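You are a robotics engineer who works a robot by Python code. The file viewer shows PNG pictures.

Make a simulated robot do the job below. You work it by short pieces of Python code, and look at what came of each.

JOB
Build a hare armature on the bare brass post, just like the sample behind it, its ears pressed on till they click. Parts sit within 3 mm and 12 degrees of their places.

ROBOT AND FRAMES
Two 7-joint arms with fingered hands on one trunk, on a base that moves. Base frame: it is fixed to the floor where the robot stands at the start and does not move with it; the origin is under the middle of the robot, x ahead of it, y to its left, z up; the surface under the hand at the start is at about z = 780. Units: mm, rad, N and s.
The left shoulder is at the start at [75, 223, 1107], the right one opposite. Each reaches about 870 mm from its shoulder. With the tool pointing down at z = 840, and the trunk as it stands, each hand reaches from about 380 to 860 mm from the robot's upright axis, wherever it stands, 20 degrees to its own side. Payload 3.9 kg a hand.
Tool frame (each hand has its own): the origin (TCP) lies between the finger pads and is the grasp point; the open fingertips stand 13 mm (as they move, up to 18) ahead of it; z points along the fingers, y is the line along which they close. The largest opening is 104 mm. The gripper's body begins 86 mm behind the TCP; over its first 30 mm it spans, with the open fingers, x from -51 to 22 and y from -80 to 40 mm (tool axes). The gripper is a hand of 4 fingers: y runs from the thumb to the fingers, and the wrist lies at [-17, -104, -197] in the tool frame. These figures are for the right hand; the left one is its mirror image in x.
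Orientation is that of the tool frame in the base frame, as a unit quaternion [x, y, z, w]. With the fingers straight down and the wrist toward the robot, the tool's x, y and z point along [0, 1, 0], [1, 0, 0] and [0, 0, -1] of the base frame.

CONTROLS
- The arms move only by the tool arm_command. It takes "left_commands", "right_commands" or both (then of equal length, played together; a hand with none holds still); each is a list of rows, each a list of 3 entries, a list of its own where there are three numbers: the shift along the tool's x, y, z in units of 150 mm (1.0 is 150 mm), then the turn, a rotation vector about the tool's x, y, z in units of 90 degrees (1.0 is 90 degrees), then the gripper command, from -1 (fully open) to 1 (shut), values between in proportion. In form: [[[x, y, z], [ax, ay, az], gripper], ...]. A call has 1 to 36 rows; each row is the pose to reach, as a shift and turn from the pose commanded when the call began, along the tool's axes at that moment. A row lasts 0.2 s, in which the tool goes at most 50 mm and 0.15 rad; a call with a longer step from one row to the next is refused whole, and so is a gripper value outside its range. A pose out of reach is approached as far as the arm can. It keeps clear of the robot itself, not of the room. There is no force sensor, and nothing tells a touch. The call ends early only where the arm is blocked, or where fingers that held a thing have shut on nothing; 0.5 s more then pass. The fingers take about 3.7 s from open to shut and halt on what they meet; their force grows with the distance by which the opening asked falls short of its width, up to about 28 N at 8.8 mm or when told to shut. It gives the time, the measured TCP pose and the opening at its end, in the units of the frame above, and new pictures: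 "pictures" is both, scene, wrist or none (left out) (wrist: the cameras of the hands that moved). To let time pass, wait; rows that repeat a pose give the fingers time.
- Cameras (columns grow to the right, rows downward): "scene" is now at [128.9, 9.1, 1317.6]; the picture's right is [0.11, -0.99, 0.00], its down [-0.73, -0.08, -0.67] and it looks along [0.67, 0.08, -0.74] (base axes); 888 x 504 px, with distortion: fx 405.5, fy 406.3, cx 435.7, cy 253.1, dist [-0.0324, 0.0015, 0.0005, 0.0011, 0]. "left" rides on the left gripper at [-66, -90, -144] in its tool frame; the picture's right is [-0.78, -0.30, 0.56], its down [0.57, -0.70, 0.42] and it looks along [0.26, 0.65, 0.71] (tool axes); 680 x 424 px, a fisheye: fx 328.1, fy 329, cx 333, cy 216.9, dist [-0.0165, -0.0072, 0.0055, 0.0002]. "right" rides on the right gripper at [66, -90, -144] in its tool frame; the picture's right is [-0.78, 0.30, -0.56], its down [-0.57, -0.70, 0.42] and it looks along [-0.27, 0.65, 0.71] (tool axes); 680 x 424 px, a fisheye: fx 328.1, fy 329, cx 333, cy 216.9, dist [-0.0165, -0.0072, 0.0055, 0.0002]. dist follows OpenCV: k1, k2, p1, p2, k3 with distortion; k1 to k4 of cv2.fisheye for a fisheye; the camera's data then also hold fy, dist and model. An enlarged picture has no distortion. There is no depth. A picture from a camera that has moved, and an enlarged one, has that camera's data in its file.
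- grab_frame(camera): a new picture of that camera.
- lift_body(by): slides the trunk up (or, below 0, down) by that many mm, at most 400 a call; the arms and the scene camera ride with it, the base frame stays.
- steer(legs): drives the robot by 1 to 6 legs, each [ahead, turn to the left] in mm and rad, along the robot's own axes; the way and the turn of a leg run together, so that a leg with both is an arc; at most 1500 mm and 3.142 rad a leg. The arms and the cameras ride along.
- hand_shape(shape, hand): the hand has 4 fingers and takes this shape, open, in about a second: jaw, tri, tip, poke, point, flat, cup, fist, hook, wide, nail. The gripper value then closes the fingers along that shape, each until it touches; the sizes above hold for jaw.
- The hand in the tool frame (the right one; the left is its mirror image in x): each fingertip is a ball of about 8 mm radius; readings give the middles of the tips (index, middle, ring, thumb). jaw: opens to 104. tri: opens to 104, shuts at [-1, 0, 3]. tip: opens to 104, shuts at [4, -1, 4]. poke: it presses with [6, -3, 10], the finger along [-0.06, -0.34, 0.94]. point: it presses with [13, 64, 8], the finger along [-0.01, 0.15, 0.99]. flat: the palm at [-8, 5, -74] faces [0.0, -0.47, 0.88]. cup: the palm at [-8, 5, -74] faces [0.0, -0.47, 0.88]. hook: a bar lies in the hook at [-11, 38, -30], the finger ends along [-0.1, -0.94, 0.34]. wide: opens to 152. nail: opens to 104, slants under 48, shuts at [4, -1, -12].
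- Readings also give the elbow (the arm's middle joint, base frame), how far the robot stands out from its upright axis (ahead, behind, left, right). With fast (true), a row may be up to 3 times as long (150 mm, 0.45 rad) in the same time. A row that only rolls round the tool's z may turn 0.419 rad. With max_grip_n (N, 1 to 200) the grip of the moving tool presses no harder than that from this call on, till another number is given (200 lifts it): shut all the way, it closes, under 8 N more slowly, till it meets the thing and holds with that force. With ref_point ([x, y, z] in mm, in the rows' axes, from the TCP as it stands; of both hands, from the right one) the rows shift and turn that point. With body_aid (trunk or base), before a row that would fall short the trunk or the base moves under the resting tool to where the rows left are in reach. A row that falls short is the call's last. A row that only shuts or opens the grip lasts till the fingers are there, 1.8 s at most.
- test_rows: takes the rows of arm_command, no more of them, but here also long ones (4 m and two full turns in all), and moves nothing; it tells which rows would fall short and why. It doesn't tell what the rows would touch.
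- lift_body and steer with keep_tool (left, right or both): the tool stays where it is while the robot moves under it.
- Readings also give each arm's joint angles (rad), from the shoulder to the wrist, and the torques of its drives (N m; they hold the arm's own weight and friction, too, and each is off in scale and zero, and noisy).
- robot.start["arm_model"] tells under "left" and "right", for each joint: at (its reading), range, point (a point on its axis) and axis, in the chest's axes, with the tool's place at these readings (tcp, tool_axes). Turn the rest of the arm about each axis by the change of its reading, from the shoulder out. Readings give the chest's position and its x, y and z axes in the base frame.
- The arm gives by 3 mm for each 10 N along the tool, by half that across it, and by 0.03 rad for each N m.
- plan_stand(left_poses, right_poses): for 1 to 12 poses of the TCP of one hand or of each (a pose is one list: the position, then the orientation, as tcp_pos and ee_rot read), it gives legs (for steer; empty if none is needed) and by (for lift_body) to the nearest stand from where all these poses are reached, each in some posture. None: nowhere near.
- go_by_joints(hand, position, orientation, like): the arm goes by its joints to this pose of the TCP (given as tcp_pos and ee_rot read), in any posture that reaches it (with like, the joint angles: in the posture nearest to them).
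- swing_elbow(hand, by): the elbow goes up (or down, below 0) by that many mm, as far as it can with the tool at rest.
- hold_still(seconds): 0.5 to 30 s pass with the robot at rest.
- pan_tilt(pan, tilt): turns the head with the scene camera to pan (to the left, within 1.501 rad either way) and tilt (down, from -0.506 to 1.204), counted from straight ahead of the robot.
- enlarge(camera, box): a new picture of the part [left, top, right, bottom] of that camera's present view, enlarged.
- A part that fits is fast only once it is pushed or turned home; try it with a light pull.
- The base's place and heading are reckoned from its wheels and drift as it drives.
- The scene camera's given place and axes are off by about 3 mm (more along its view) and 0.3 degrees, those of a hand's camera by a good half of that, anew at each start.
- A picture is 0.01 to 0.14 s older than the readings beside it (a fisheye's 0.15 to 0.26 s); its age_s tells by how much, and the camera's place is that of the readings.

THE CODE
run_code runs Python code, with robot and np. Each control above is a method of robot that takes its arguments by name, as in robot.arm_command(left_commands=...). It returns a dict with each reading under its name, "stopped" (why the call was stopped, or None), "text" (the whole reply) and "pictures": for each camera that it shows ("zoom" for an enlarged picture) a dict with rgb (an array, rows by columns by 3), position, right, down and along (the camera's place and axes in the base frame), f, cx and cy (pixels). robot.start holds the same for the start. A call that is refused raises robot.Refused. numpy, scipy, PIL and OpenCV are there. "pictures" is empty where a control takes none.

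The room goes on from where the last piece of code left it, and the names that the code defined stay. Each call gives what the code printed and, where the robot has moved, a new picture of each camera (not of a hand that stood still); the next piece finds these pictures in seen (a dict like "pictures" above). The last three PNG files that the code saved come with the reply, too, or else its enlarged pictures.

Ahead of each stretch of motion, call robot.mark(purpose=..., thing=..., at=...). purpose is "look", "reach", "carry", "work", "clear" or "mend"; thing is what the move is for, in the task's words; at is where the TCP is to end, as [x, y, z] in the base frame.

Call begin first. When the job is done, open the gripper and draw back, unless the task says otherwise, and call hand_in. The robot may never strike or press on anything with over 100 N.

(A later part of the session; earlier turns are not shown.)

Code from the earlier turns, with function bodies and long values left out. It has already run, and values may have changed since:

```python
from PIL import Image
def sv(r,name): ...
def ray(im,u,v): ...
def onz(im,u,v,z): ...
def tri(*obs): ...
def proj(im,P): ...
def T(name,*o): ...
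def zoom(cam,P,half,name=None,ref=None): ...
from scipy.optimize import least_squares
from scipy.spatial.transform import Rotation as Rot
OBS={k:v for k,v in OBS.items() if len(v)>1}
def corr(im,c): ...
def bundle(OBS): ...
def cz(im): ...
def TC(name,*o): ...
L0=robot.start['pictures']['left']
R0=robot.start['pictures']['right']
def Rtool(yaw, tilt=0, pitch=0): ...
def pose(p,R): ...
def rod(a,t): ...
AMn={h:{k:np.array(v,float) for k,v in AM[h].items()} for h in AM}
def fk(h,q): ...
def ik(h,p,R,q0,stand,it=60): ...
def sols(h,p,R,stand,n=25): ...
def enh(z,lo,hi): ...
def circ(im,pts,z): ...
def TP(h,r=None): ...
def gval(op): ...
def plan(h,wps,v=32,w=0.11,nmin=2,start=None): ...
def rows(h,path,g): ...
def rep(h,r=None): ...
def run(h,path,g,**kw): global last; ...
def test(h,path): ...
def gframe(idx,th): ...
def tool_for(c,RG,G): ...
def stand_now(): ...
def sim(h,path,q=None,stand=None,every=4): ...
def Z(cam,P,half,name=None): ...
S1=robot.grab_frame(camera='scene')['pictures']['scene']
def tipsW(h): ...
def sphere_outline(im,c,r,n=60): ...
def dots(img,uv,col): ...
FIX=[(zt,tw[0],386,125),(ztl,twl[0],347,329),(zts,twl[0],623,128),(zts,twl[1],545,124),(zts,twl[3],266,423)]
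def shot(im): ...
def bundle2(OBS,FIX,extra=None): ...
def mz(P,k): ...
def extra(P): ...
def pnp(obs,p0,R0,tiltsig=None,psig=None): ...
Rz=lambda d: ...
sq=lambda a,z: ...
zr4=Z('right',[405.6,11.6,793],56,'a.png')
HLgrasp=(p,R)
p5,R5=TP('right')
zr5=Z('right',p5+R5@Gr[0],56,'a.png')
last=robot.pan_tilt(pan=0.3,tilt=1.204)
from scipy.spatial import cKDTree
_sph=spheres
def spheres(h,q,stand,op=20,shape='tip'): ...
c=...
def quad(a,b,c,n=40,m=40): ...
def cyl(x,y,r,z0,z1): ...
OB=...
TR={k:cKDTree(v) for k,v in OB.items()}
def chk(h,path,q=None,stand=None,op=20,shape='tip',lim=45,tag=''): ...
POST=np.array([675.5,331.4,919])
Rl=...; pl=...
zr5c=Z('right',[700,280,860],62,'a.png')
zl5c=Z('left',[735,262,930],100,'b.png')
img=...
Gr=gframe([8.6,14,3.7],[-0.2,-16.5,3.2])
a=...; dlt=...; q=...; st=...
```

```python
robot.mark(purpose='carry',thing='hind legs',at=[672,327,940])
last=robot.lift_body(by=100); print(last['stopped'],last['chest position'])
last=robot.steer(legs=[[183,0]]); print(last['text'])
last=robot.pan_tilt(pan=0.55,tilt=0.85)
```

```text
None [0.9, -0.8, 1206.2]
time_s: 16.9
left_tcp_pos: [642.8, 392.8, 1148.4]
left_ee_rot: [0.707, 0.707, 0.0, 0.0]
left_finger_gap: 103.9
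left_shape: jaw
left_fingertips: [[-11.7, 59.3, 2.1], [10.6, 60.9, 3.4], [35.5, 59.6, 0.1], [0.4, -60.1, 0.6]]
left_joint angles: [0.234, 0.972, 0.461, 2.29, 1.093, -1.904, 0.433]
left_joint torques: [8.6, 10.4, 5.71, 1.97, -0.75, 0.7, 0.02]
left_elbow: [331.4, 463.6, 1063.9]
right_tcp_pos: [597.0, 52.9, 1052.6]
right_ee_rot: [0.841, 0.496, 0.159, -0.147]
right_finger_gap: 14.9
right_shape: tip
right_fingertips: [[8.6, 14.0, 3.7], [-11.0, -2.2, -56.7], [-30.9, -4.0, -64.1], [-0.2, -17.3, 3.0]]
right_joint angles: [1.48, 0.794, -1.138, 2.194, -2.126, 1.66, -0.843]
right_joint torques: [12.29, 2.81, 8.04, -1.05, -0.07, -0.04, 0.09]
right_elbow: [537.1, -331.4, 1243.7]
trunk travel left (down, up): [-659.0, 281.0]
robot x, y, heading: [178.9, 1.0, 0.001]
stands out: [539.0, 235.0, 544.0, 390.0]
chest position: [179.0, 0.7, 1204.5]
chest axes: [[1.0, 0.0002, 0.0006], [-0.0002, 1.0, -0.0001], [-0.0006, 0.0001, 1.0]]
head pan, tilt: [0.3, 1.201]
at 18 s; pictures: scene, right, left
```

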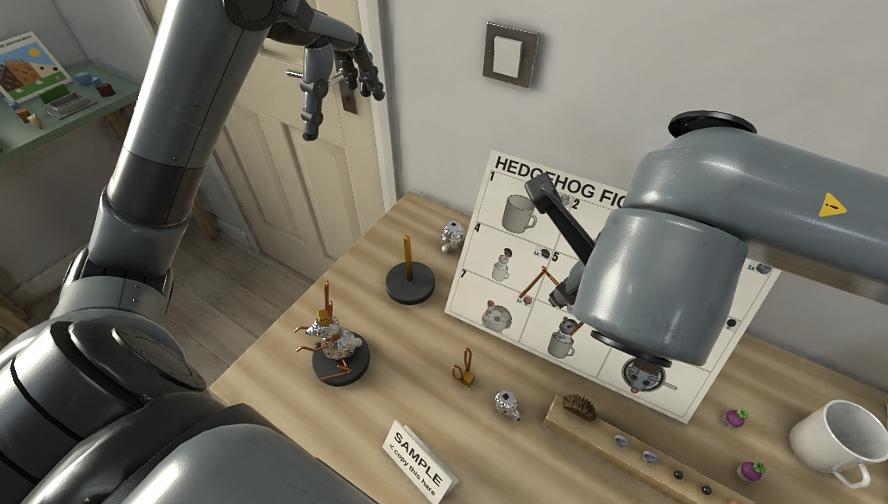

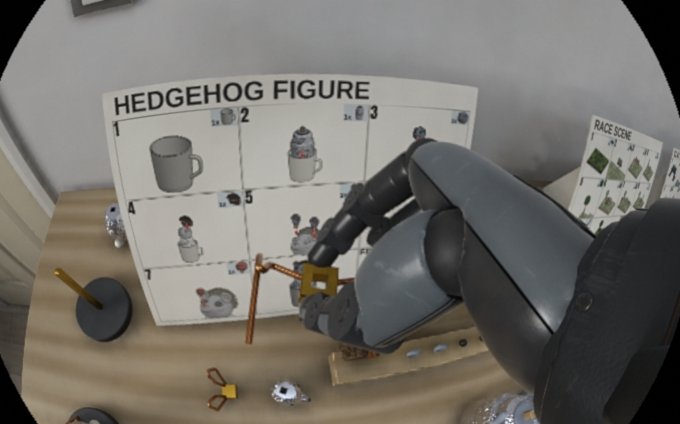

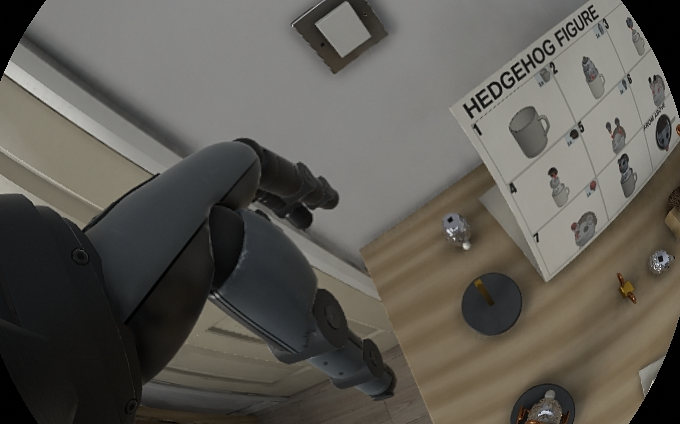

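```python
S4,L4,R4=seen['scene'],seen['left'],seen['right'];S4['cam']='scene';L4['cam']='left';R4['cam']='right'
TC('switch BL',(S4,483,76),(L4,335,74),(R4,75,16)); TC('switch BR',(S4,529,88),(L4,386,36),(R4,132,4)); TC('switch TL',(S4,487,22),(L4,291,26))
TC('card TL',(S4,492,150),(L4,449,107),(R4,103,93))
zs6=Z('scene',POST,20,'a.png'); zl6=Z('left',[735,325,880],52,'b.png'); zr6=Z('right',POST,20,'c.png')
```

```text
switch BL [ 908.65  324.59 1102.21] [0.32, 0.32, 0.06]
switch BR [ 914.27  244.73 1099.51] [0.91, 0.31, 1.08]
switch TL [ 910.59  326.65 1185.22] [0.27, 0.27]
card TL [ 801.9   249.45 1046.21] [0.98, 1.61, 1.17]
at 18 s; pictures: a.png, b.png, c.png
```

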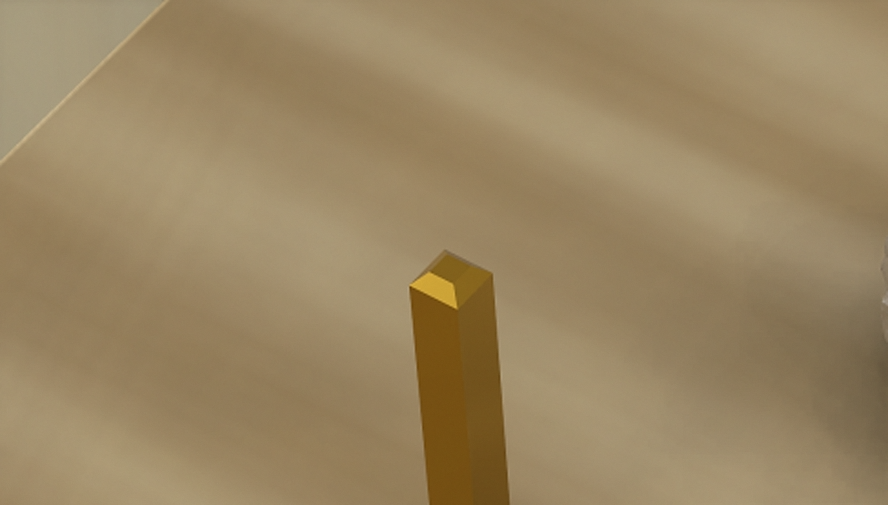

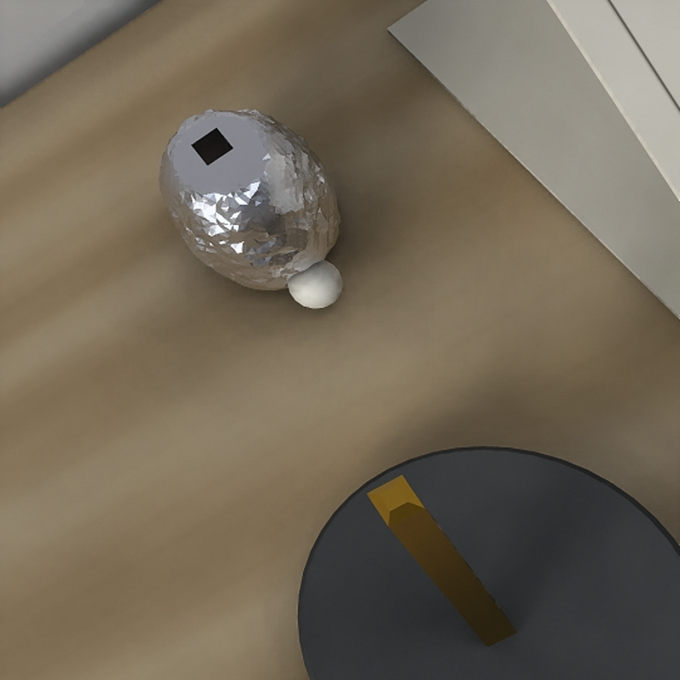

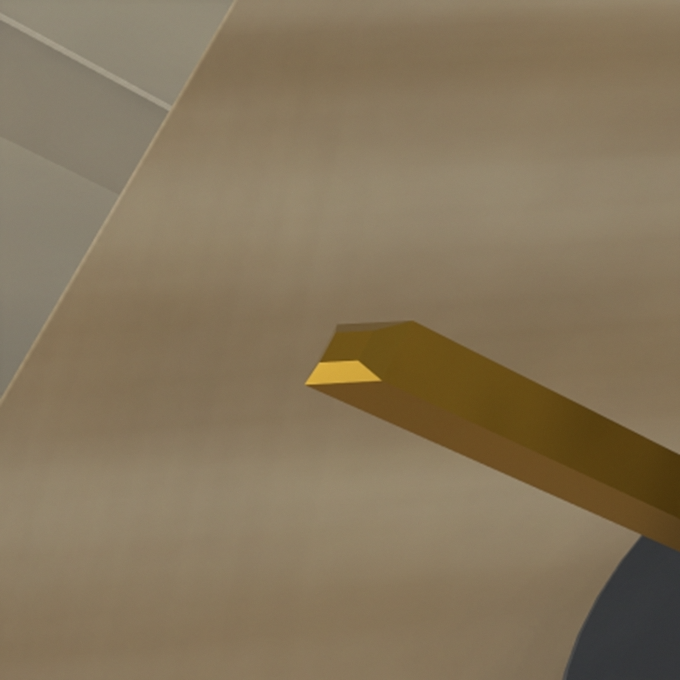

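```python
OB['wall']=np.r_[quad([915,-400,700],[915,900,700],[915,-400,1500],90,60),quad([902,240,1095],[902,330,1095],[902,240,1190],10,10)];TR['wall']=cKDTree(OB['wall'])
OBS.update({'P nl':[(zs6,409,286.5),(zr6,303.5,385),(zl6,388,526)],'P nr':[(zs6,457.5,309.5),(zr6,383,380.5),(zl6,424,507.5)],'P fr':[(zs6,493,273),(zr6,413,320.5),(zl6,402.5,475)],'P fl':[(zs6,445,250.5),(zl6,366.5,493.5)]})
_ex=extra
def extra(P): return _ex(P)+[(P['P '+k][2]-P['post '+k][2])/.4 for k in('nl','nr','fr')]
CC,PP,s,k0=bundle2(OBS,FIX,extra); print(s.x[:18],np.std(s.x[18:k0]),np.std(s.fun[k0:]))
for k in PP:
    if k[:2] in('P ','po'): print(k,PP[k])
print(mz(PP,'HL2'))
MP=sq(4,0)  # post shoulder; facing 179: back-right = far-left
print('post');pP,RP=pnp([(zs6,MP,[(445,250.5),(493,273),(457.5,309.5),(409,286.5)])],np.mean([PP['P '+k] for k in('nl','nr','fr','fl')],0),Rz(179),.01,1)
pP,RP=pnp([(zl6,MP,[(366.5,493.5),(402.5,475),(424,507.5),(388,526)])],pP,Rz(179),.01,1)
pP,RP=pnp([(zr6,MP[1:],[(413,320.5),(383,380.5),(303.5,385)])],pP,Rz(179),.01,1)
TC('tip nl',(zs6,429,272),(zr6,320,362));TC('tip nr',(zs6,453,283.5),(zr6,359,360))
p6,R6=TP('right'); zr6b=Z('right',p6+R6@Gr[0],56,'a.png'); zr6w=Z('right',p6+R6@(Gr[0]+[0,-8,0]),85,'b.png')
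```

```text
[-0.7  -1.04  0.19 -0.64 -0.17  0.21 -0.38  0.55 -0.96 -0.27  0.07 -0.56 -0.27  0.5  -0.01  0.59  0.79  0.17] 0.5230987550260399 0.4875636242873733
post nl [672.12 335.52 916.76]
post nr [672.05 327.67 916.63]
post fr [680.07 327.31 916.64]
P nl [669.75 336.48 916.78]
P nr [669.59 328.49 916.63]
P fr [677.43 328.12 916.77]
P fl [677.8  336.16 916.53]
[405.42  11.81 794.1 ]
post
pos [673.9  332.12 916.73] yaw 178.16 axis lean deg [0. 0.] rms 0.51 sd [0.54 0.42 0.72] [0.01 0.01 0.54]
pos [674.24 331.87 916.64] yaw 177.68 axis lean deg [ 0. -0.] rms 0.46 sd [0.31 0.07 0.93] [0.01 0.01 0.71]
pos [672.82 332.62 917.19] yaw 178.40 axis lean deg [ 0. -0.] rms 0.77 sd [0.33 0.56 0.69] [0.01 0.01 0.55]
tip nl [669.78 332.54 921.74] [0.0, 0.0]
tip nr [669.66 328.6  921.75] [0.04, 0.04]
at 18 s; pictures: a.png, b.png
```

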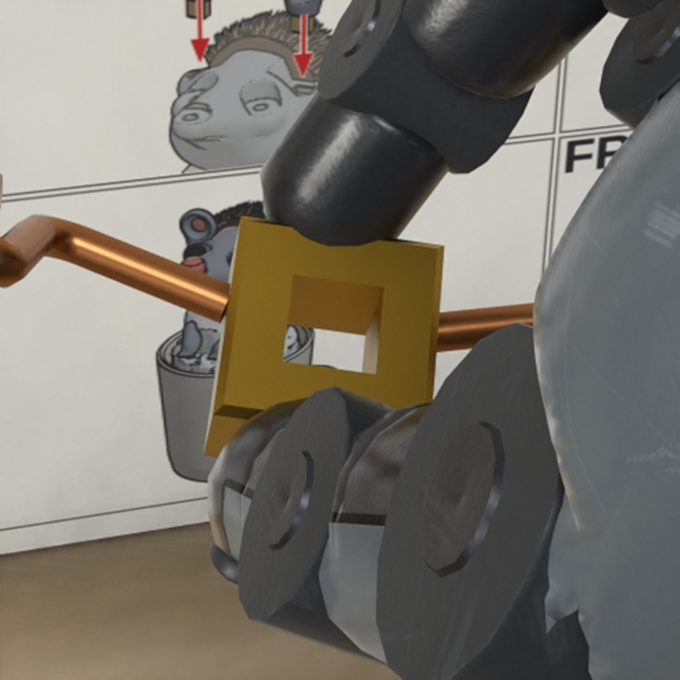

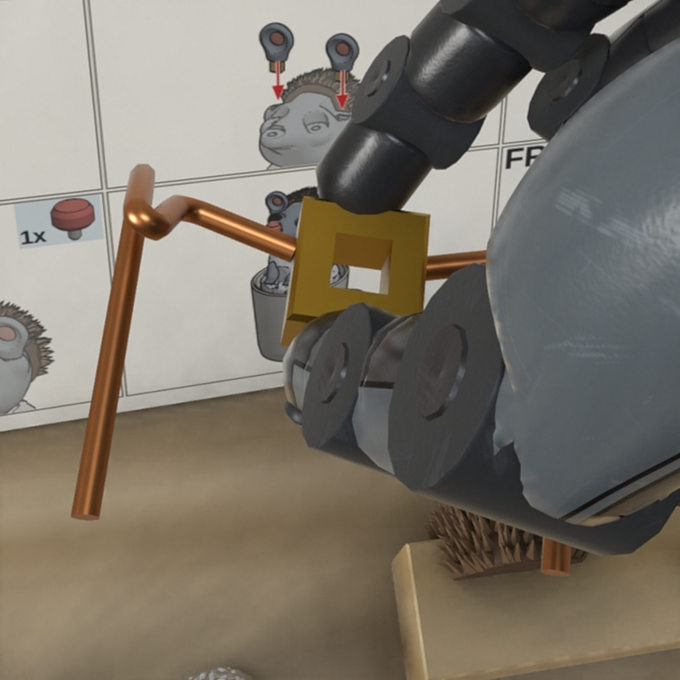

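```python
TOES=[[38,-33,-9.6],[38,33,-9.6]]
pb,Rb=pnp([(zr6b,sq(4.4,0)+[[-10,-10,-.8],[-10,10,-.8],[10,-10,-.8]],[(293,274.5),(385,287),(375,375),(281,362),(240,216),(445,245.5),(212,416)]),(zr6w,TOES,[(85.5,517),(555,572)])],p6+R6@Gr[0],Rz(165))
inh=(R6.T@(pb-p6),R6.T@Rb); print(inh[0],(tipsW('right')[[0,3]]-pb)@Rb)
POST=np.array([673.6,332.3,919.7]); PY=178.2
goal=tool_for(POST+[0,0,24],Rz(PY),inh)
pr=plan('right',[(goal[0]+[-12,-50,50],goal[1]),goal],v=22)
chk('right',pr,tag='R'); test('right',pr)
LG=([760,455,1040],Rtool(-85,0,12))
plf=plan('left',[([720,455,1090],Rtool(-40,0,6)),LG],w=.125)
q=chk('left',plf,op=70,shape='tri',tag='L'); test('left',plf)
B=np.array([808,317,811.])
for ps,ti,pi in ((-120,0,15),(-115,5,12),(-110,5,12),(-120,8,12)):
    R1=Rtool(ps,ti,pi);print(ps,ti,pi)
    q2=chk('left',plan('left',[(B+[-10,30,75],R1),(B,R1)],start=LG),q,op=66,shape='tri',tag='   pick')
    q2=chk('left',plan('left',[(B+[-15,25,70],R1),([745,390,950],Rz(50)@R1),([690,370,965],Rz(120)@R1),(POST+[3,0,40],Rz(178)@R1)],start=(B,R1)),q2,op=48,shape='tri',tag='   carry')
```

```text
pos [ 597.     59.25 1052.56] yaw 165.96 axis lean deg [-1.28  0.57] rms 0.65 sd [0.08 0.04 0.2 ] [0.43 0.35 0.13]
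[ 5.55 -2.9   2.54] [[-17.1    0.84  -1.74]
 [ 15.41   1.42  -1.12]]
R n 17 err 0.000 margin (np.float64(0.29), 2, 16) q [ 1.54 -0.11 -1.28  0.99 -2.31  1.23 -1.2 ] elb [ 524.  -81. 1184.] wr [ 568.  255. 1126.] {'card': (43, 'fing', 16)}
17 every row is in reach
right fingertips at the last pose, as now bent (base frame): [[691.0, 330.0, 941.0], [670.0, 292.0, 990.0], [662.0, 273.0, 989.0], [659.0, 331.0, 942.0]]
L n 14 err 0.001 margin (np.float64(0.04), 6, 13) q [ 0.82  0.99 -0.12  1.2   1.42 -1.97 -1.29] elb [ 449.  435. 1138.] wr [ 771.  518. 1254.] {}
14 every row is in reach
left fingertips at the last pose, as now bent (base frame): [[753.0, 396.0, 1025.0], [776.0, 398.0, 1024.0], [800.0, 399.0, 1028.0], [755.0, 513.0, 1052.0]]
-120 0 15
   pick n 11 err 0.001 margin (np.float64(0.04), 6, 0) q [ 0.88  0.58 -0.53  0.84  1.23 -1.67 -1.91] elb [ 499.  332. 1079.] wr [ 847.  352. 1028.] {'wall': (24, 'wrist', 10), 'sample': (22, 'elbow', 10), 'card': (16, 'fore', 10)}
   carry n 33 err 0.001 margin (np.float64(0.03), 6, 29) q [ 0.27  0.93 -0.25  2.15  0.67 -1.98  1.59] elb [ 347.  447. 1044.] wr [ 636.  299. 1176.] {'card': (19, 'fore', 0), 'wall': (25, 'wrist', 0), 'sample': (21, 'fore', 28)}
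-115 5 12
   pick n 11 err 0.000 margin (np.float64(0.04), 6, 0) q [ 0.8   0.62 -0.44  0.94  1.27 -1.63 -1.86] elb [ 483.  349. 1067.] wr [ 832.  373. 1026.] {'sample': (11, 'elbow', 10), 'card': (21, 'fing', 10), 'wall': (39, 'wrist', 9)}
   carry n 33 err 0.001 margin (np.float64(0.03), 6, 27) q [ 0.42  1.12 -0.46  2.14  0.82 -1.98  1.8 ] elb [ 367.  469. 1096.] wr [ 650.  277. 1174.] {'card': (35, 'fing', 0), 'wall': (40, 'wrist', 0), 'sample': (11, 'elbow', 0)}
-110 5 12
   pick n 11 err 0.000 margin (np.float64(0.05), 6, 0) q [ 0.77  0.63 -0.42  0.98  1.26 -1.6  -1.77] elb [ 477.  353. 1062.] wr [ 827.  375. 1026.] {'sample': (6, 'elbow', 10), 'card': (21, 'fing', 10), 'wall': (44, 'wrist', 10)}
   carry n 33 err 0.001 margin (np.float64(0.03), 6, 28) q [ 0.47  1.16 -0.51  2.13  0.89 -1.98  1.92] elb [ 372.  473. 1110.] wr [ 655.  275. 1174.] {'card': (35, 'fing', 0), 'wall': (45, 'wrist', 0), 'sample': (7, 'elbow', 0)}
-120 8 12
   pick n 11 err 0.000 margin (np.float64(0.04), 6, 0) q [ 0.78  0.63 -0.43  0.98  1.28 -1.63 -1.95] elb [ 477.  354. 1064.] wr [ 827.  377. 1025.] {'sample': (7, 'elbow', 10), 'card': (22, 'fing', 10), 'wall': (44, 'wrist', 10)}
   carry n 33 err 0.001 margin (np.float64(0.03), 6, 27) q [ 0.45  1.13 -0.49  2.12  0.83 -1.98  1.72] elb [ 372.  469. 1101.] wr [ 655.  273. 1174.] {'card': (35, 'fing', 0), 'wall': (45, 'wrist', 0), 'sample': (8, 'elbow', 0)}
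at 18 s; pictures: scene
```

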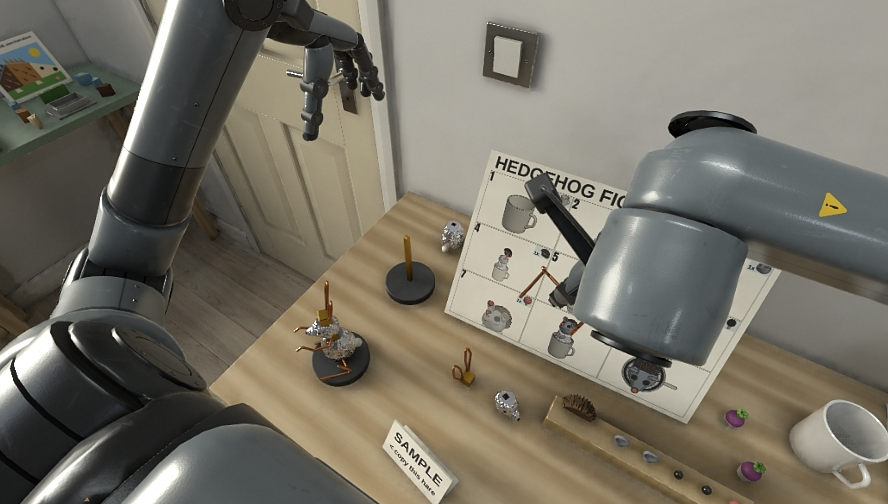

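```python
def run2(pl_,gl,pr_,gr,**kw):
    global last
    n=max(len(pl_),len(pr_)); pad=lambda x:list(x)+[x[-1]]*(n-len(x))
    f=lambda g:pad(g) if np.ndim(g) else g
    last=robot.arm_command(left_commands=rows('left',pad(pl_),f(gl)),right_commands=rows('right',pad(pr_),f(gr)),**kw)
    for h,pa in (('left',pl_),('right',pr_)):
        rep(h); p,R=TP(h); print('  err',p-pa[-1][0],np.degrees(Rot.from_matrix(R@pa[-1][1].T).as_rotvec()))
def apart(pl_,pr_):
    n=max(len(pl_),len(pr_)); pad=lambda x:list(x)+[x[-1]]*(n-len(x)); ql=last['left_joint angles'];qr=last['right_joint angles'];st=stand_now();m=(1e9,)
    for i,(a,b) in enumerate(zip(pad(pl_),pad(pr_))):
        ql=ik('left',*a,ql,st)[0];qr=ik('right',*b,qr,st)[0];A=spheres('left',ql,st,100,'jaw');Bq=spheres('right',qr,st)
        D=np.linalg.norm(np.array([s[0] for s in A])[:,None]-np.array([s[0] for s in Bq]),axis=2)-np.array([s[1] for s in A])[:,None]-np.array([s[1] for s in Bq])
        j,k=np.unravel_index(D.argmin(),D.shape); m=min(m,(round(D.min()),i,A[j][2],Bq[k][2]))
    print('apart',m); return m[0]
LG=([770,465,960],Rtool(-88,0,12))
plf=plan('left',[([720,460,1080],Rtool(-35,0,5)),LG],w=.12)
chk('left',plf,op=100,shape='jaw',tag='L')
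assert apart(plf,pr)>40
robot.mark(purpose='carry',thing='hind legs',at=[float(v) for v in goal[0]])
run2(plf,-1,pr,1)
p7,R7=TP('right'); c=p7+R7@inh[0]
zr7=Z('right',c+[0,0,-12],56,'a.png'); zl7=Z('left',c+[-10,0,-16],56,'b.png'); zr7w=Z('right',p7+R7@(Gr[0]+[0,-8,0]),85,'c.png')
```

```text
L n 15 err 0.001 margin (np.float64(0.12), 6, 0) q [ 0.78  0.92 -0.18  1.06  1.36 -1.86 -1.48] elb [ 452.  424. 1118.] wr [ 785.  527. 1174.] {}
apart (28, 16, 'fore', 'cam')
Traceback (most recent call last):
  File "code40", line 19, in <module>
    assert apart(plf,pr)>40
           ^^^^^^^^^^^^^^^^
AssertionError
at 18 s; pictures: none, as the robot has not moved
```

```python
LG=([755,485,965],Rtool(-85,0,12))
plf=plan('left',[([715,470,1080],Rtool(-35,0,5)),LG],w=.12)
chk('left',plf,op=100,shape='jaw',tag='L')
assert apart(plf,pr)>40
robot.mark(purpose='carry',thing='hind legs',at=[float(v) for v in goal[0]])
run2(plf,-1,pr,1)
p7,R7=TP('right'); c=p7+R7@inh[0]
zr7=Z('right',c+[0,0,-12],56,'a.png'); zl7=Z('left',c+[-10,0,-16],56,'b.png'); zr7w=Z('right',p7+R7@(Gr[0]+[0,-8,0]),85,'c.png')
```

```text
L n 15 err 0.001 margin (np.float64(0.12), 6, 0) q [ 0.73  0.96 -0.13  1.1   1.36 -1.87 -1.45] elb [ 438.  435. 1116.] wr [ 766.  548. 1179.] {}
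apart (45, 16, 'fore', 'cam')
left t 22.1 stopped None tcp [755.1, 486.1, 965.9] [0.994, 0.046, -0.006, -0.103] gap 103.9 
  tips [[-11.7, 59.3, 2.1], [10.6, 60.9, 3.4], [35.5, 59.6, 0.1], [0.4, -60.1, 0.6]] 
  q [0.731, 0.991, -0.18, 1.098, 1.414, -1.834, -1.443] elbow [436.1, 438.4, 1122.8] 
  tq [14.74, 11.68, 6.1, 4.26, -0.16, 0.0, 0.05]
  err [0.1 1.1 0.9] [-0.17  0.13  0.31]
right t 22.1 stopped None tcp [676.1, 325.8, 941.7] [0.785, 0.579, 0.136, -0.172] gap 14.9 
  tips [[8.6, 14.0, 3.7], [-11.0, -2.2, -56.7], [-30.9, -4.0, -64.1], [-0.2, -17.3, 3.0]] 
  q [1.623, -0.105, -1.381, 0.974, -2.197, 1.175, -1.152] elbow [524.8, -76.2, 1205.5] 
  tq [14.77, 5.16, 7.49, 0.03, 0.02, -0.3, 0.09]
  err [ 1.37  0.15 -1.68] [ 0.03 -0.18 -0.21]
at 22 s; pictures: scene, right, left, a.png, b.png, c.png
```

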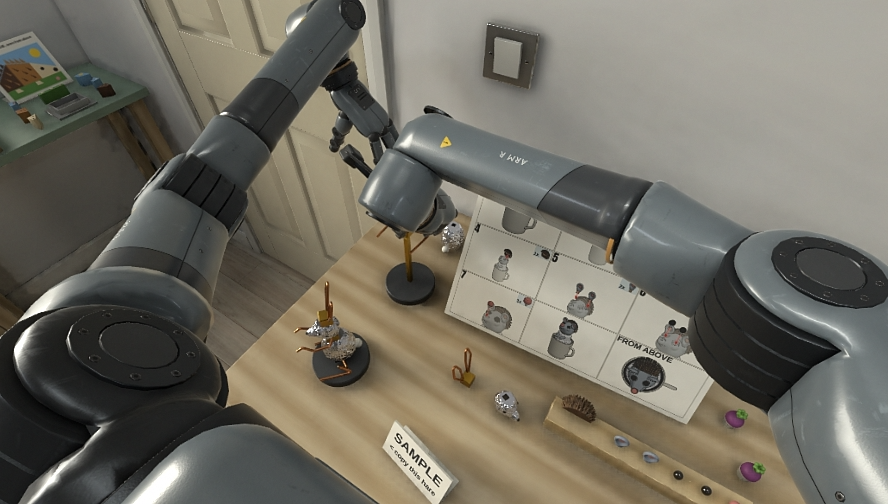

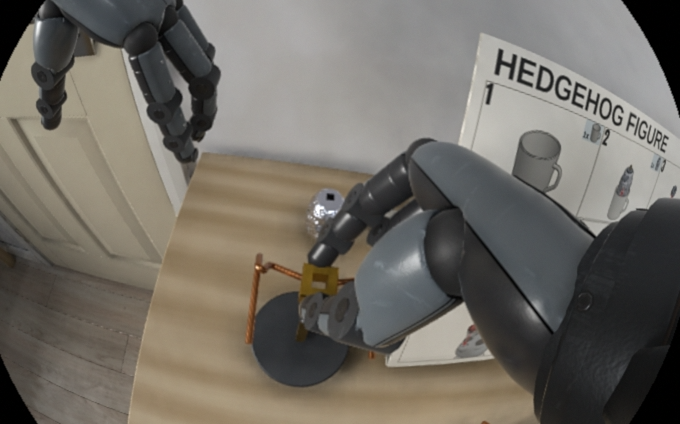

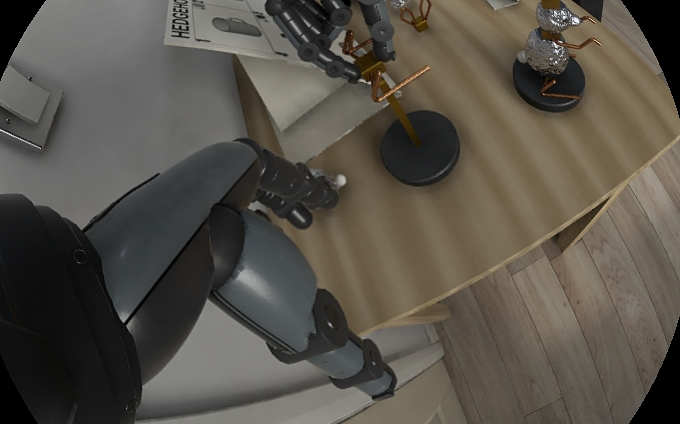

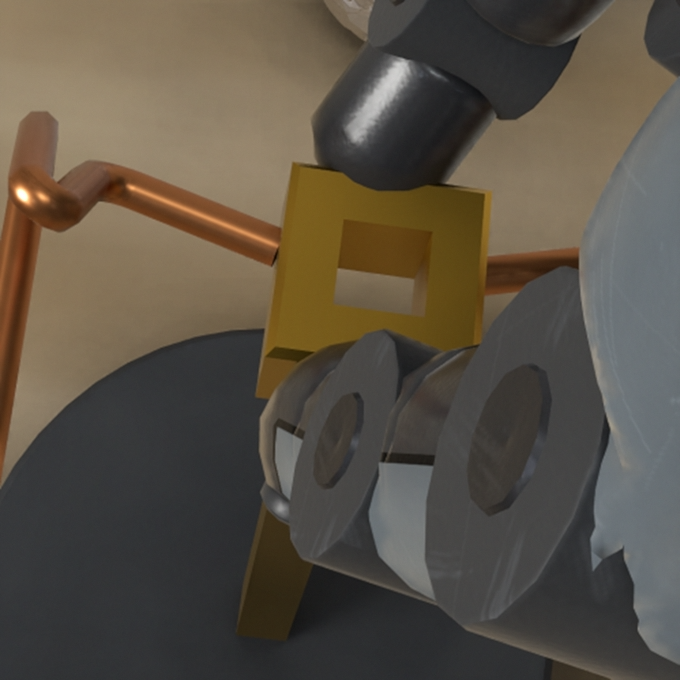

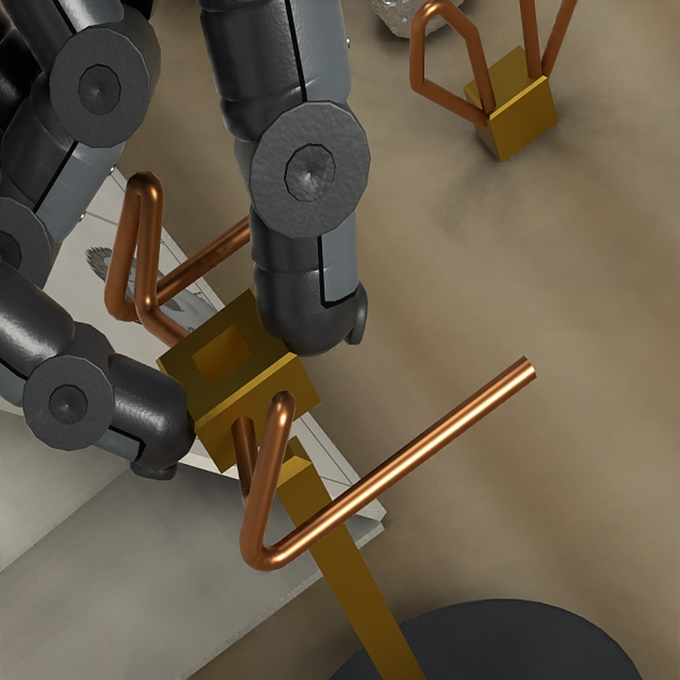

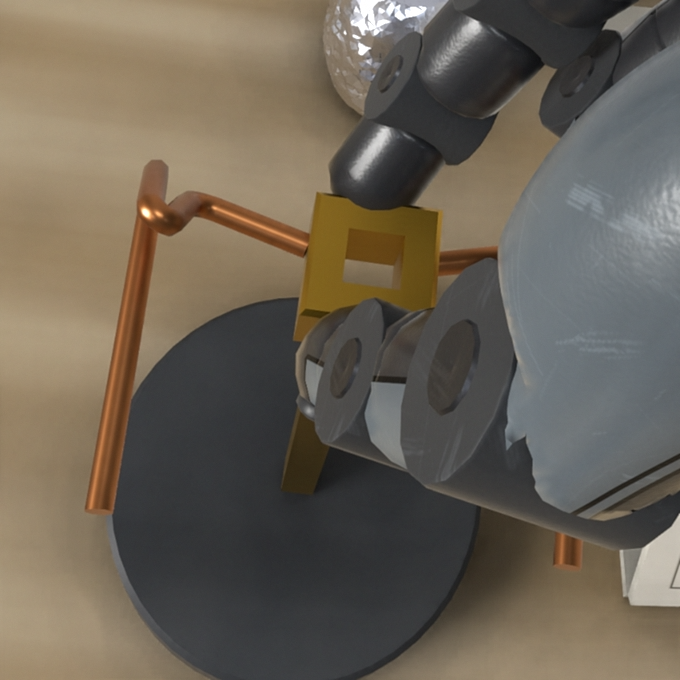

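```python
oR=[(zr7,sq(4.4,0)+[[-10,-10,-.8],[-10,10,-.8],[10,-10,-.8]],[(342,218.5),(433,231),(425,317),(333,305),(291.5,162),(492,191),(264,359)]),(zr7w,TOES,[(99,511),(566.5,564)])]
oL=[(zl7,sq(4.4,0)+[[-10,-10,-.8],[-10,10,-.8],[10,-10,-.8],[-10,-10,-11.2],[10,-10,-11.2],TOES[0]],[(209,383),(192,353),(234,323),(251,352),(195,431),(156,362),(296,356),(222,473),(320,400),(530,366)])]
pb,Rb=pnp(oR,c,Rz(PY)); pb2,Rb2=pnp(oL,c,Rz(PY)); pb3,Rb3=pnp(oR+oL,c,Rz(PY))
print('pred',c)
for z in (916.7,917.7): print('L post',onz(cz(zl7),278,486,z),onz(cz(zl7),310,462,z))
print('R foot',onz(cz(zr7),236,635,797),onz(cz(zr7),287,641,797))
zl7b=Z('left',POST+[0,0,4],20); img=zl7b['rgb'].copy()
dots(img,proj(cz(zl7b),np.array(sq(4,-3)+sq(2,0))@Rz(PY).T+POST),(255,0,0)); dots(img,proj(cz(zl7b),np.array(sq(4.4,0)+sq(10,-.8)+sq(10,-11.2))@Rb.T+pb),(0,255,0)); Image.fromarray(img).save('a.png')
```

```text
pos [675.02 330.57 943.9 ] yaw 178.38 axis lean deg [-0.22 -0.79] rms 1.00 sd [0.08 0.03 0.2 ] [0.43 0.36 0.13]
pos [675.45 333.41 944.67] yaw 177.80 axis lean deg [ 0.74 -1.74] rms 2.40 sd [0.05 0.5  0.46] [0.43 0.4  0.32]
pos [675.52 330.54 942.37] yaw 178.37 axis lean deg [ 0.58 -0.46] rms 2.81 sd [0.02 0.03 0.05] [0.23 0.21 0.08]
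pred [674.99 332.46 942.02]
L post [678.29 338.06 916.7 ] [671.42 337.96 916.7 ]
L post [678.33 339.03 917.7 ] [671.49 338.93 917.7 ]
R foot [670.88 336.36 797.  ] [670.63 328.13 797.  ]
at 22 s; pictures: a.png
```

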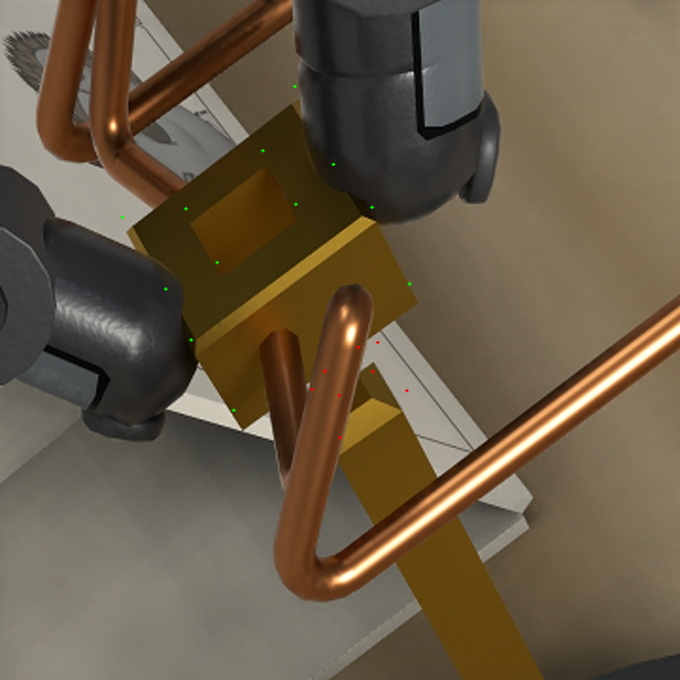

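```python
for nm,(p_,R_),z in (('start',TP('right',robot.start),R0),('5',(p5,R5),zr5),('6',(p6,R6),zr6b),('7',(p7,R7),zr7),('grasp',HLgrasp,zr4)):
    print(nm,R_.T@(z['position']-p_),R_.T@z['along']*100)
for nm,(p_,R_),z in (('start',TP('left',robot.start),L0),('7',TP('left'),zl7)): print(nm,R_.T@(z['position']-p_))
zl7f=Z('left',[673.6,332.3,800],22,'a.png'); zr7f=Z('right',[673.6,332.3,810],20,'b.png'); zs7=Z('scene',POST+[-15,0,0],22,'c.png')
```

```text
start [  66.    -87.8  -143.97] [-26.4   64.94  71.31]
5 [  67.19  -89.15 -143.6 ] [-26.6   64.86  71.31]
6 [  66.93  -89.49 -141.03] [-26.68  64.78  71.35]
7 [  65.91  -89.51 -143.85] [-26.47  64.87  71.35]
grasp [  67.08  -88.66 -142.61] [-26.36  64.92  71.35]
start [ -64.8  -88.2 -143. ]
7 [ -64.89  -90.4  -143.04]
at 22 s; pictures: a.png, b.png, c.png
```

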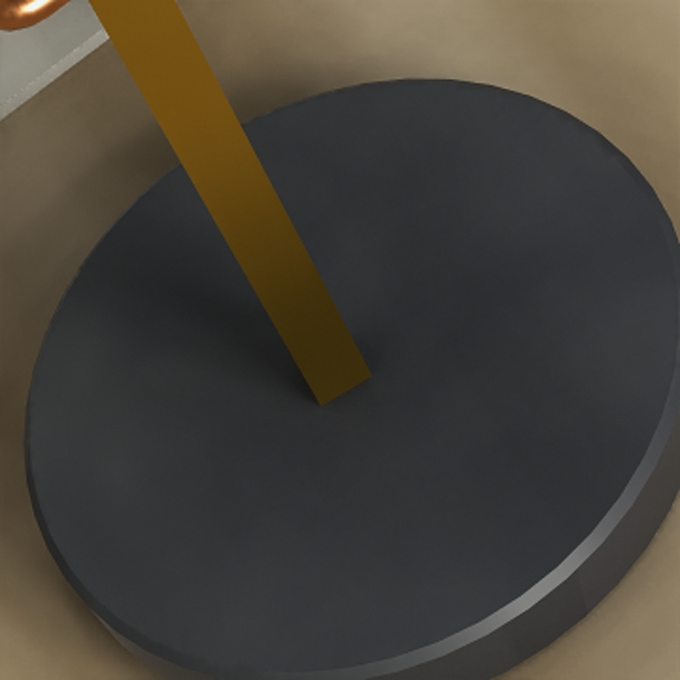

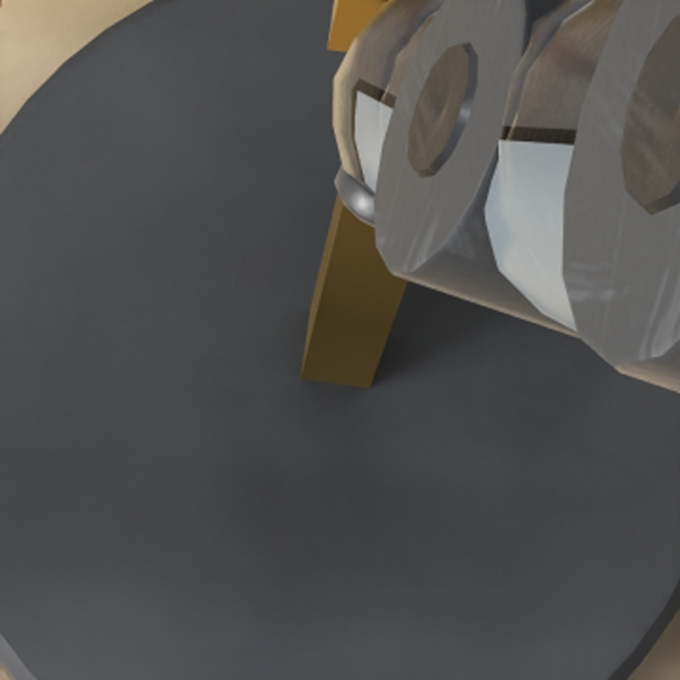

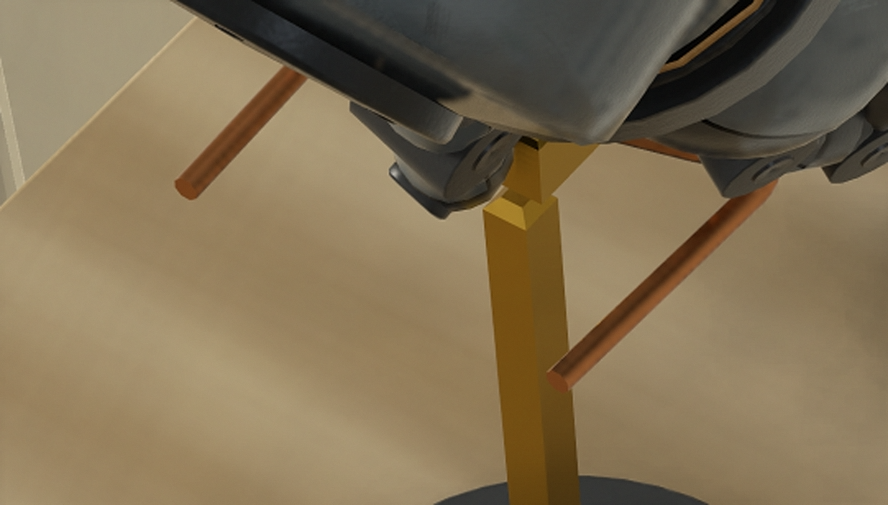

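```python
def rel(part,post,c0,Rc0,L=None):
    """part/post: [(im,M,uv)]; post frame: origin at the shoulder, z=-999 marks the foot"""
    cs=sorted({o[0]['cam'] for o in part+post}); P0=POST-[0,0,3]
    def res(x):
        R=Rot.from_rotvec(x[3:6]).as_matrix()@Rc0; Rp=Rz(x[9]); r=list(x[11:])+list((x[6:9]-P0)/1.)+[(x[9]-PY)/.4,(x[10]-(L or 119.5))/(.3 if L else 2)]
        N={c:x[11+6*i:17+6*i]*np.r_[[1.3]*3,[np.radians(.1)]*3] for i,c in enumerate(cs)}
        for im,M,uv in part:
            W=np.array(M,float)@R.T+x[:3]; r+=list(((proj(corr(im,CC[im['cam']]+N[im['cam']]),W)-uv)*((W-im['position'])@im['along'])[:,None]/im['f']/(.25 if im['cam']=='scene' else .15)).ravel())
        for im,M,uv in post:
            M=np.array(M,float); M[M[:,2]==-999,2]=-x[10]; W=M@Rp.T+x[6:9]
            r+=list(((proj(corr(im,CC[im['cam']]+N[im['cam']]),W)-uv)*((W-im['position'])@im['along'])[:,None]/im['f']/(.25 if im['cam']=='scene' else .15)).ravel())
        return np.array(r)
    s=least_squares(res,np.r_[c0,0,0,0,P0,PY,119.5,np.zeros(6*len(cs))]); x=s.x; R=Rot.from_rotvec(x[3:6]).as_matrix()@Rc0
    C=np.linalg.pinv(s.jac.T@s.jac); D=np.zeros((3,len(x)));D[:,:3]=np.eye(3);D[:,6:9]=-np.eye(3)
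    print('part - post shoulder',x[:3]-x[6:9],'sd',np.sqrt(np.diag(D@C@D.T)),'yaw %.2f post yaw %.2f'%(np.degrees(np.arctan2(R[1,0],R[0,0]))%360,x[9]),'lean',np.degrees(R[:2,2]),'sd',np.degrees(np.sqrt(np.diag(C)[3:6])),'post',x[6:9],'L %.2f'%x[10],'rms %.2f'%np.std(s.fun))
    return x[:3]-x[6:9],R,x
oS=[(zs7,TOES+[[10,10,-11.2]],[(186,189),(558,380),(541,203)])]
oP=[(zs7,MP[1:],[(558,197),(527,230),(483,208)]),(zl7b,[[4,-4,0]],[(401,409)]),(zl7f,[[-4,-4,-999],[4,-4,-999]],[(321,406),(372,378)]),(zr7f,[[4,-4,-999],[4,4,-999]],[(303,380),(372,387)])]
d,Rb,x=rel(oR+oL+oS,oP,c,Rz(PY))
```

```text
part - post shoulder [ 0.4  -1.65 26.91] sd [0.12 0.16 0.2 ] yaw 178.38 post yaw 178.14 lean [ 0.44 -1.02] sd [0.3  0.29 0.14] post [674.33 332.89 916.82] L 120.18 rms 1.05
at 22 s; pictures: none, as the robot has not moved
```

```python
def relpath(h,steps,dR=np.eye(3),pivot=None,fr=None):
    p,R=TP(h); pv=p if pivot is None else np.array(pivot); rv=Rot.from_matrix(dR).as_rotvec(); out=[]
    for i,s_ in enumerate(steps):
        Q=Rot.from_rotvec(rv*(fr[i] if fr else 1)).as_matrix(); out.append((pv+Q@(p-pv)+np.array(s_,float),Q@R))
    return out
dR=Rz(178.14)@Rb.T; dR=Rot.from_rotvec(.8*Rot.from_matrix(dR).as_rotvec()).as_matrix()
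robot.mark(purpose='carry',thing='hind legs',at=[675,327,850])
run('right',relpath('right',[[-.35,1.6,-z] for z in (3,7,10,13,16,19,23,28)],dR,c),1)
p8,R8=TP('right'); c=p8+R8@inh[0]
zr8=Z('right',c+[0,0,-12],56,'a.png'); zl8=Z('left',c+[-10,0,-6],56,'b.png'); zs8=Z('scene',[695,270,930],50,'c.png')
```

```text
right t 24.0 stopped None tcp [675.8, 328.3, 913.1] [0.786, 0.581, 0.133, -0.165] gap 14.9 
  tips [[8.6, 14.0, 3.7], [-11.0, -2.2, -56.7], [-30.9, -4.0, -64.1], [-0.2, -17.3, 3.0]] 
  q [1.592, -0.154, -1.417, 0.909, -2.218, 1.143, -1.152] elbow [516.9, -66.7, 1191.0] 
  tq [13.44, 3.7, 6.88, -0.49, -0.02, -0.39, 0.07]
  err [ 0.07  0.91 -0.7 ] [-0.06  0.13  0.25]
at 24 s; pictures: scene, right, a.png, b.png, c.png
```

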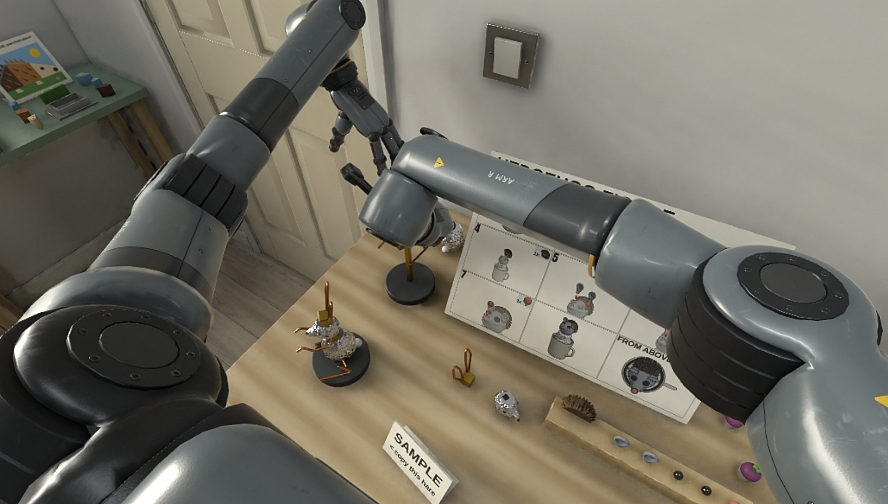

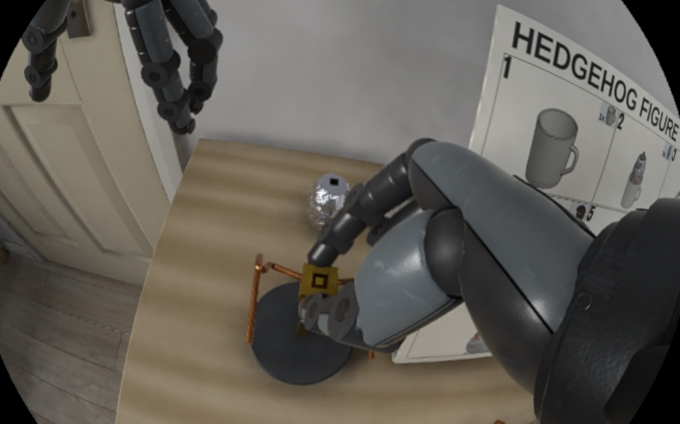

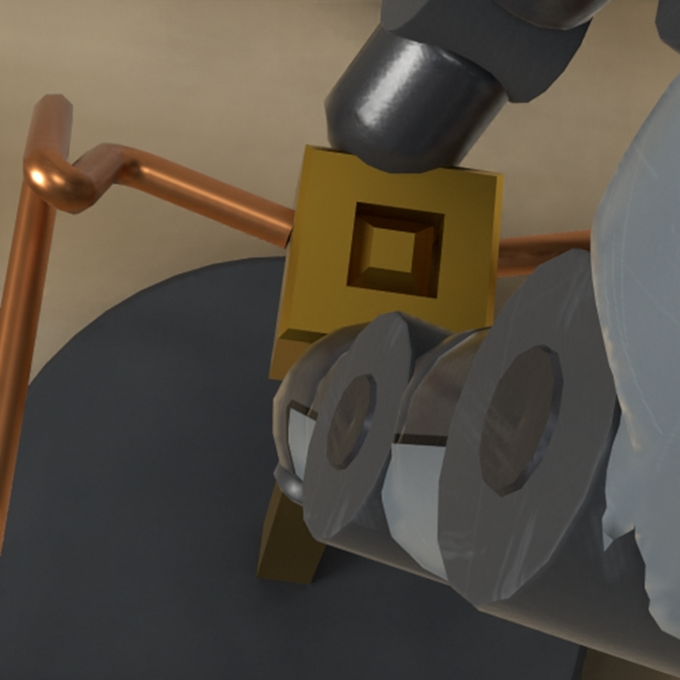

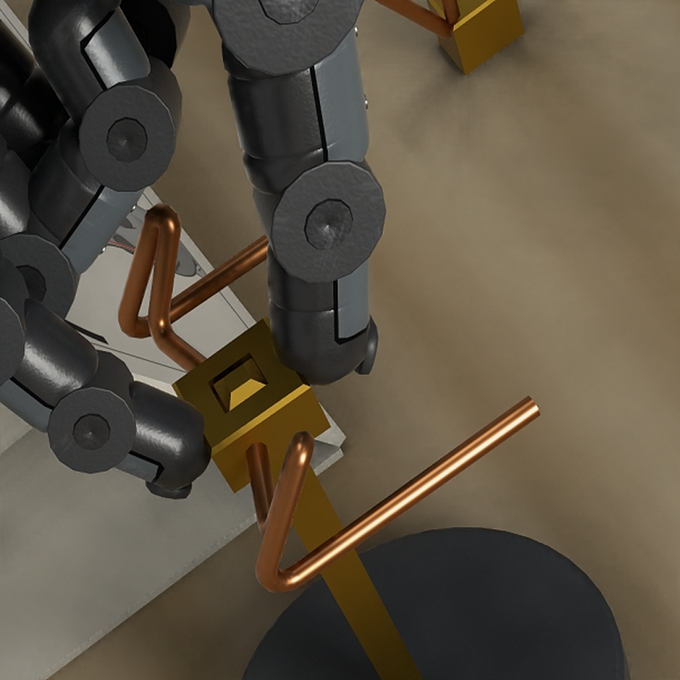

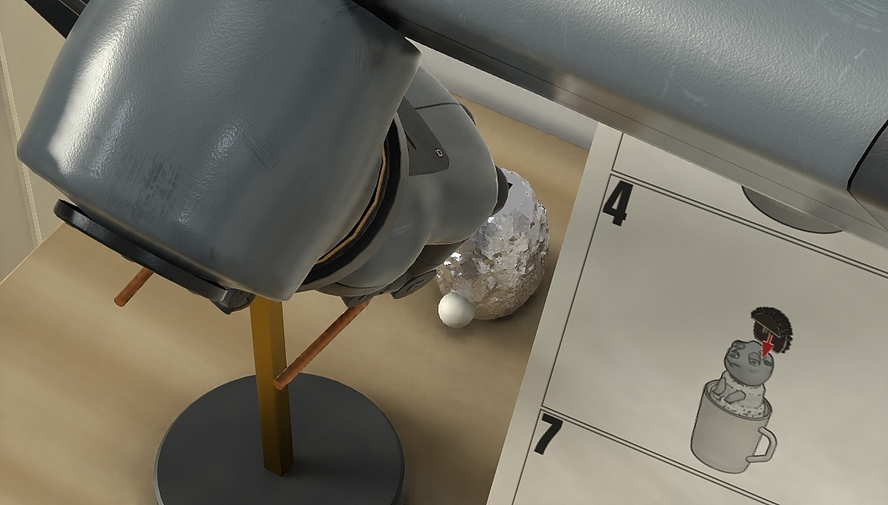

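```python
img=zs8['rgb'].copy(); zc=cz(zs8)
for v in ([-32,33,-80],[-32,0,-96],[-10,33,-80],[10,33,-80]): dots(img,sphere_outline(zc,p8+R8@v,15,40),(255,0,0))
dots(img,sphere_outline(zc,p8+R8@[-32,35,-38],10,30),(255,255,0))
sil=[(507,180),(497,200),(482,225),(462,243),(440,262),(405,295)]
for zz_ in (965,985):
  for dz,col in ((60,(0,255,0)),(105,(0,128,255))):
    dots(img,proj(zc,[onz(zc,u,v,zz_)-[0,0,dz] for u,v in sil]),col)
Image.fromarray(img).resize((1332,757),Image.BICUBIC).save('a.png')
print(p8+R8@[-32,33,-80]); 
zl8b=Z('left',[680,290,960],70); img=zl8b['rgb'].copy()
for v in ([-32,33,-80],[10,33,-80]): dots(img,sphere_outline(cz(zl8b),p8+R8@v,15,40),(255,0,0))
Image.fromarray(img).save('b.png')
pL,RL=TP('left'); zr8b=Z('right',pL+RL@[0,20,-45],80); img=zr8b['rgb'].copy()
for v in ([32,33,-80],[10,33,-80],[-10,33,-80]): dots(img,sphere_outline(cz(zr8b),pL+RL@v,15,40),(255,0,0))
Image.fromarray(img).save('c.png')
```

```text
[696.72 258.45 969.63]
at 24 s; pictures: a.png, b.png, c.png
```

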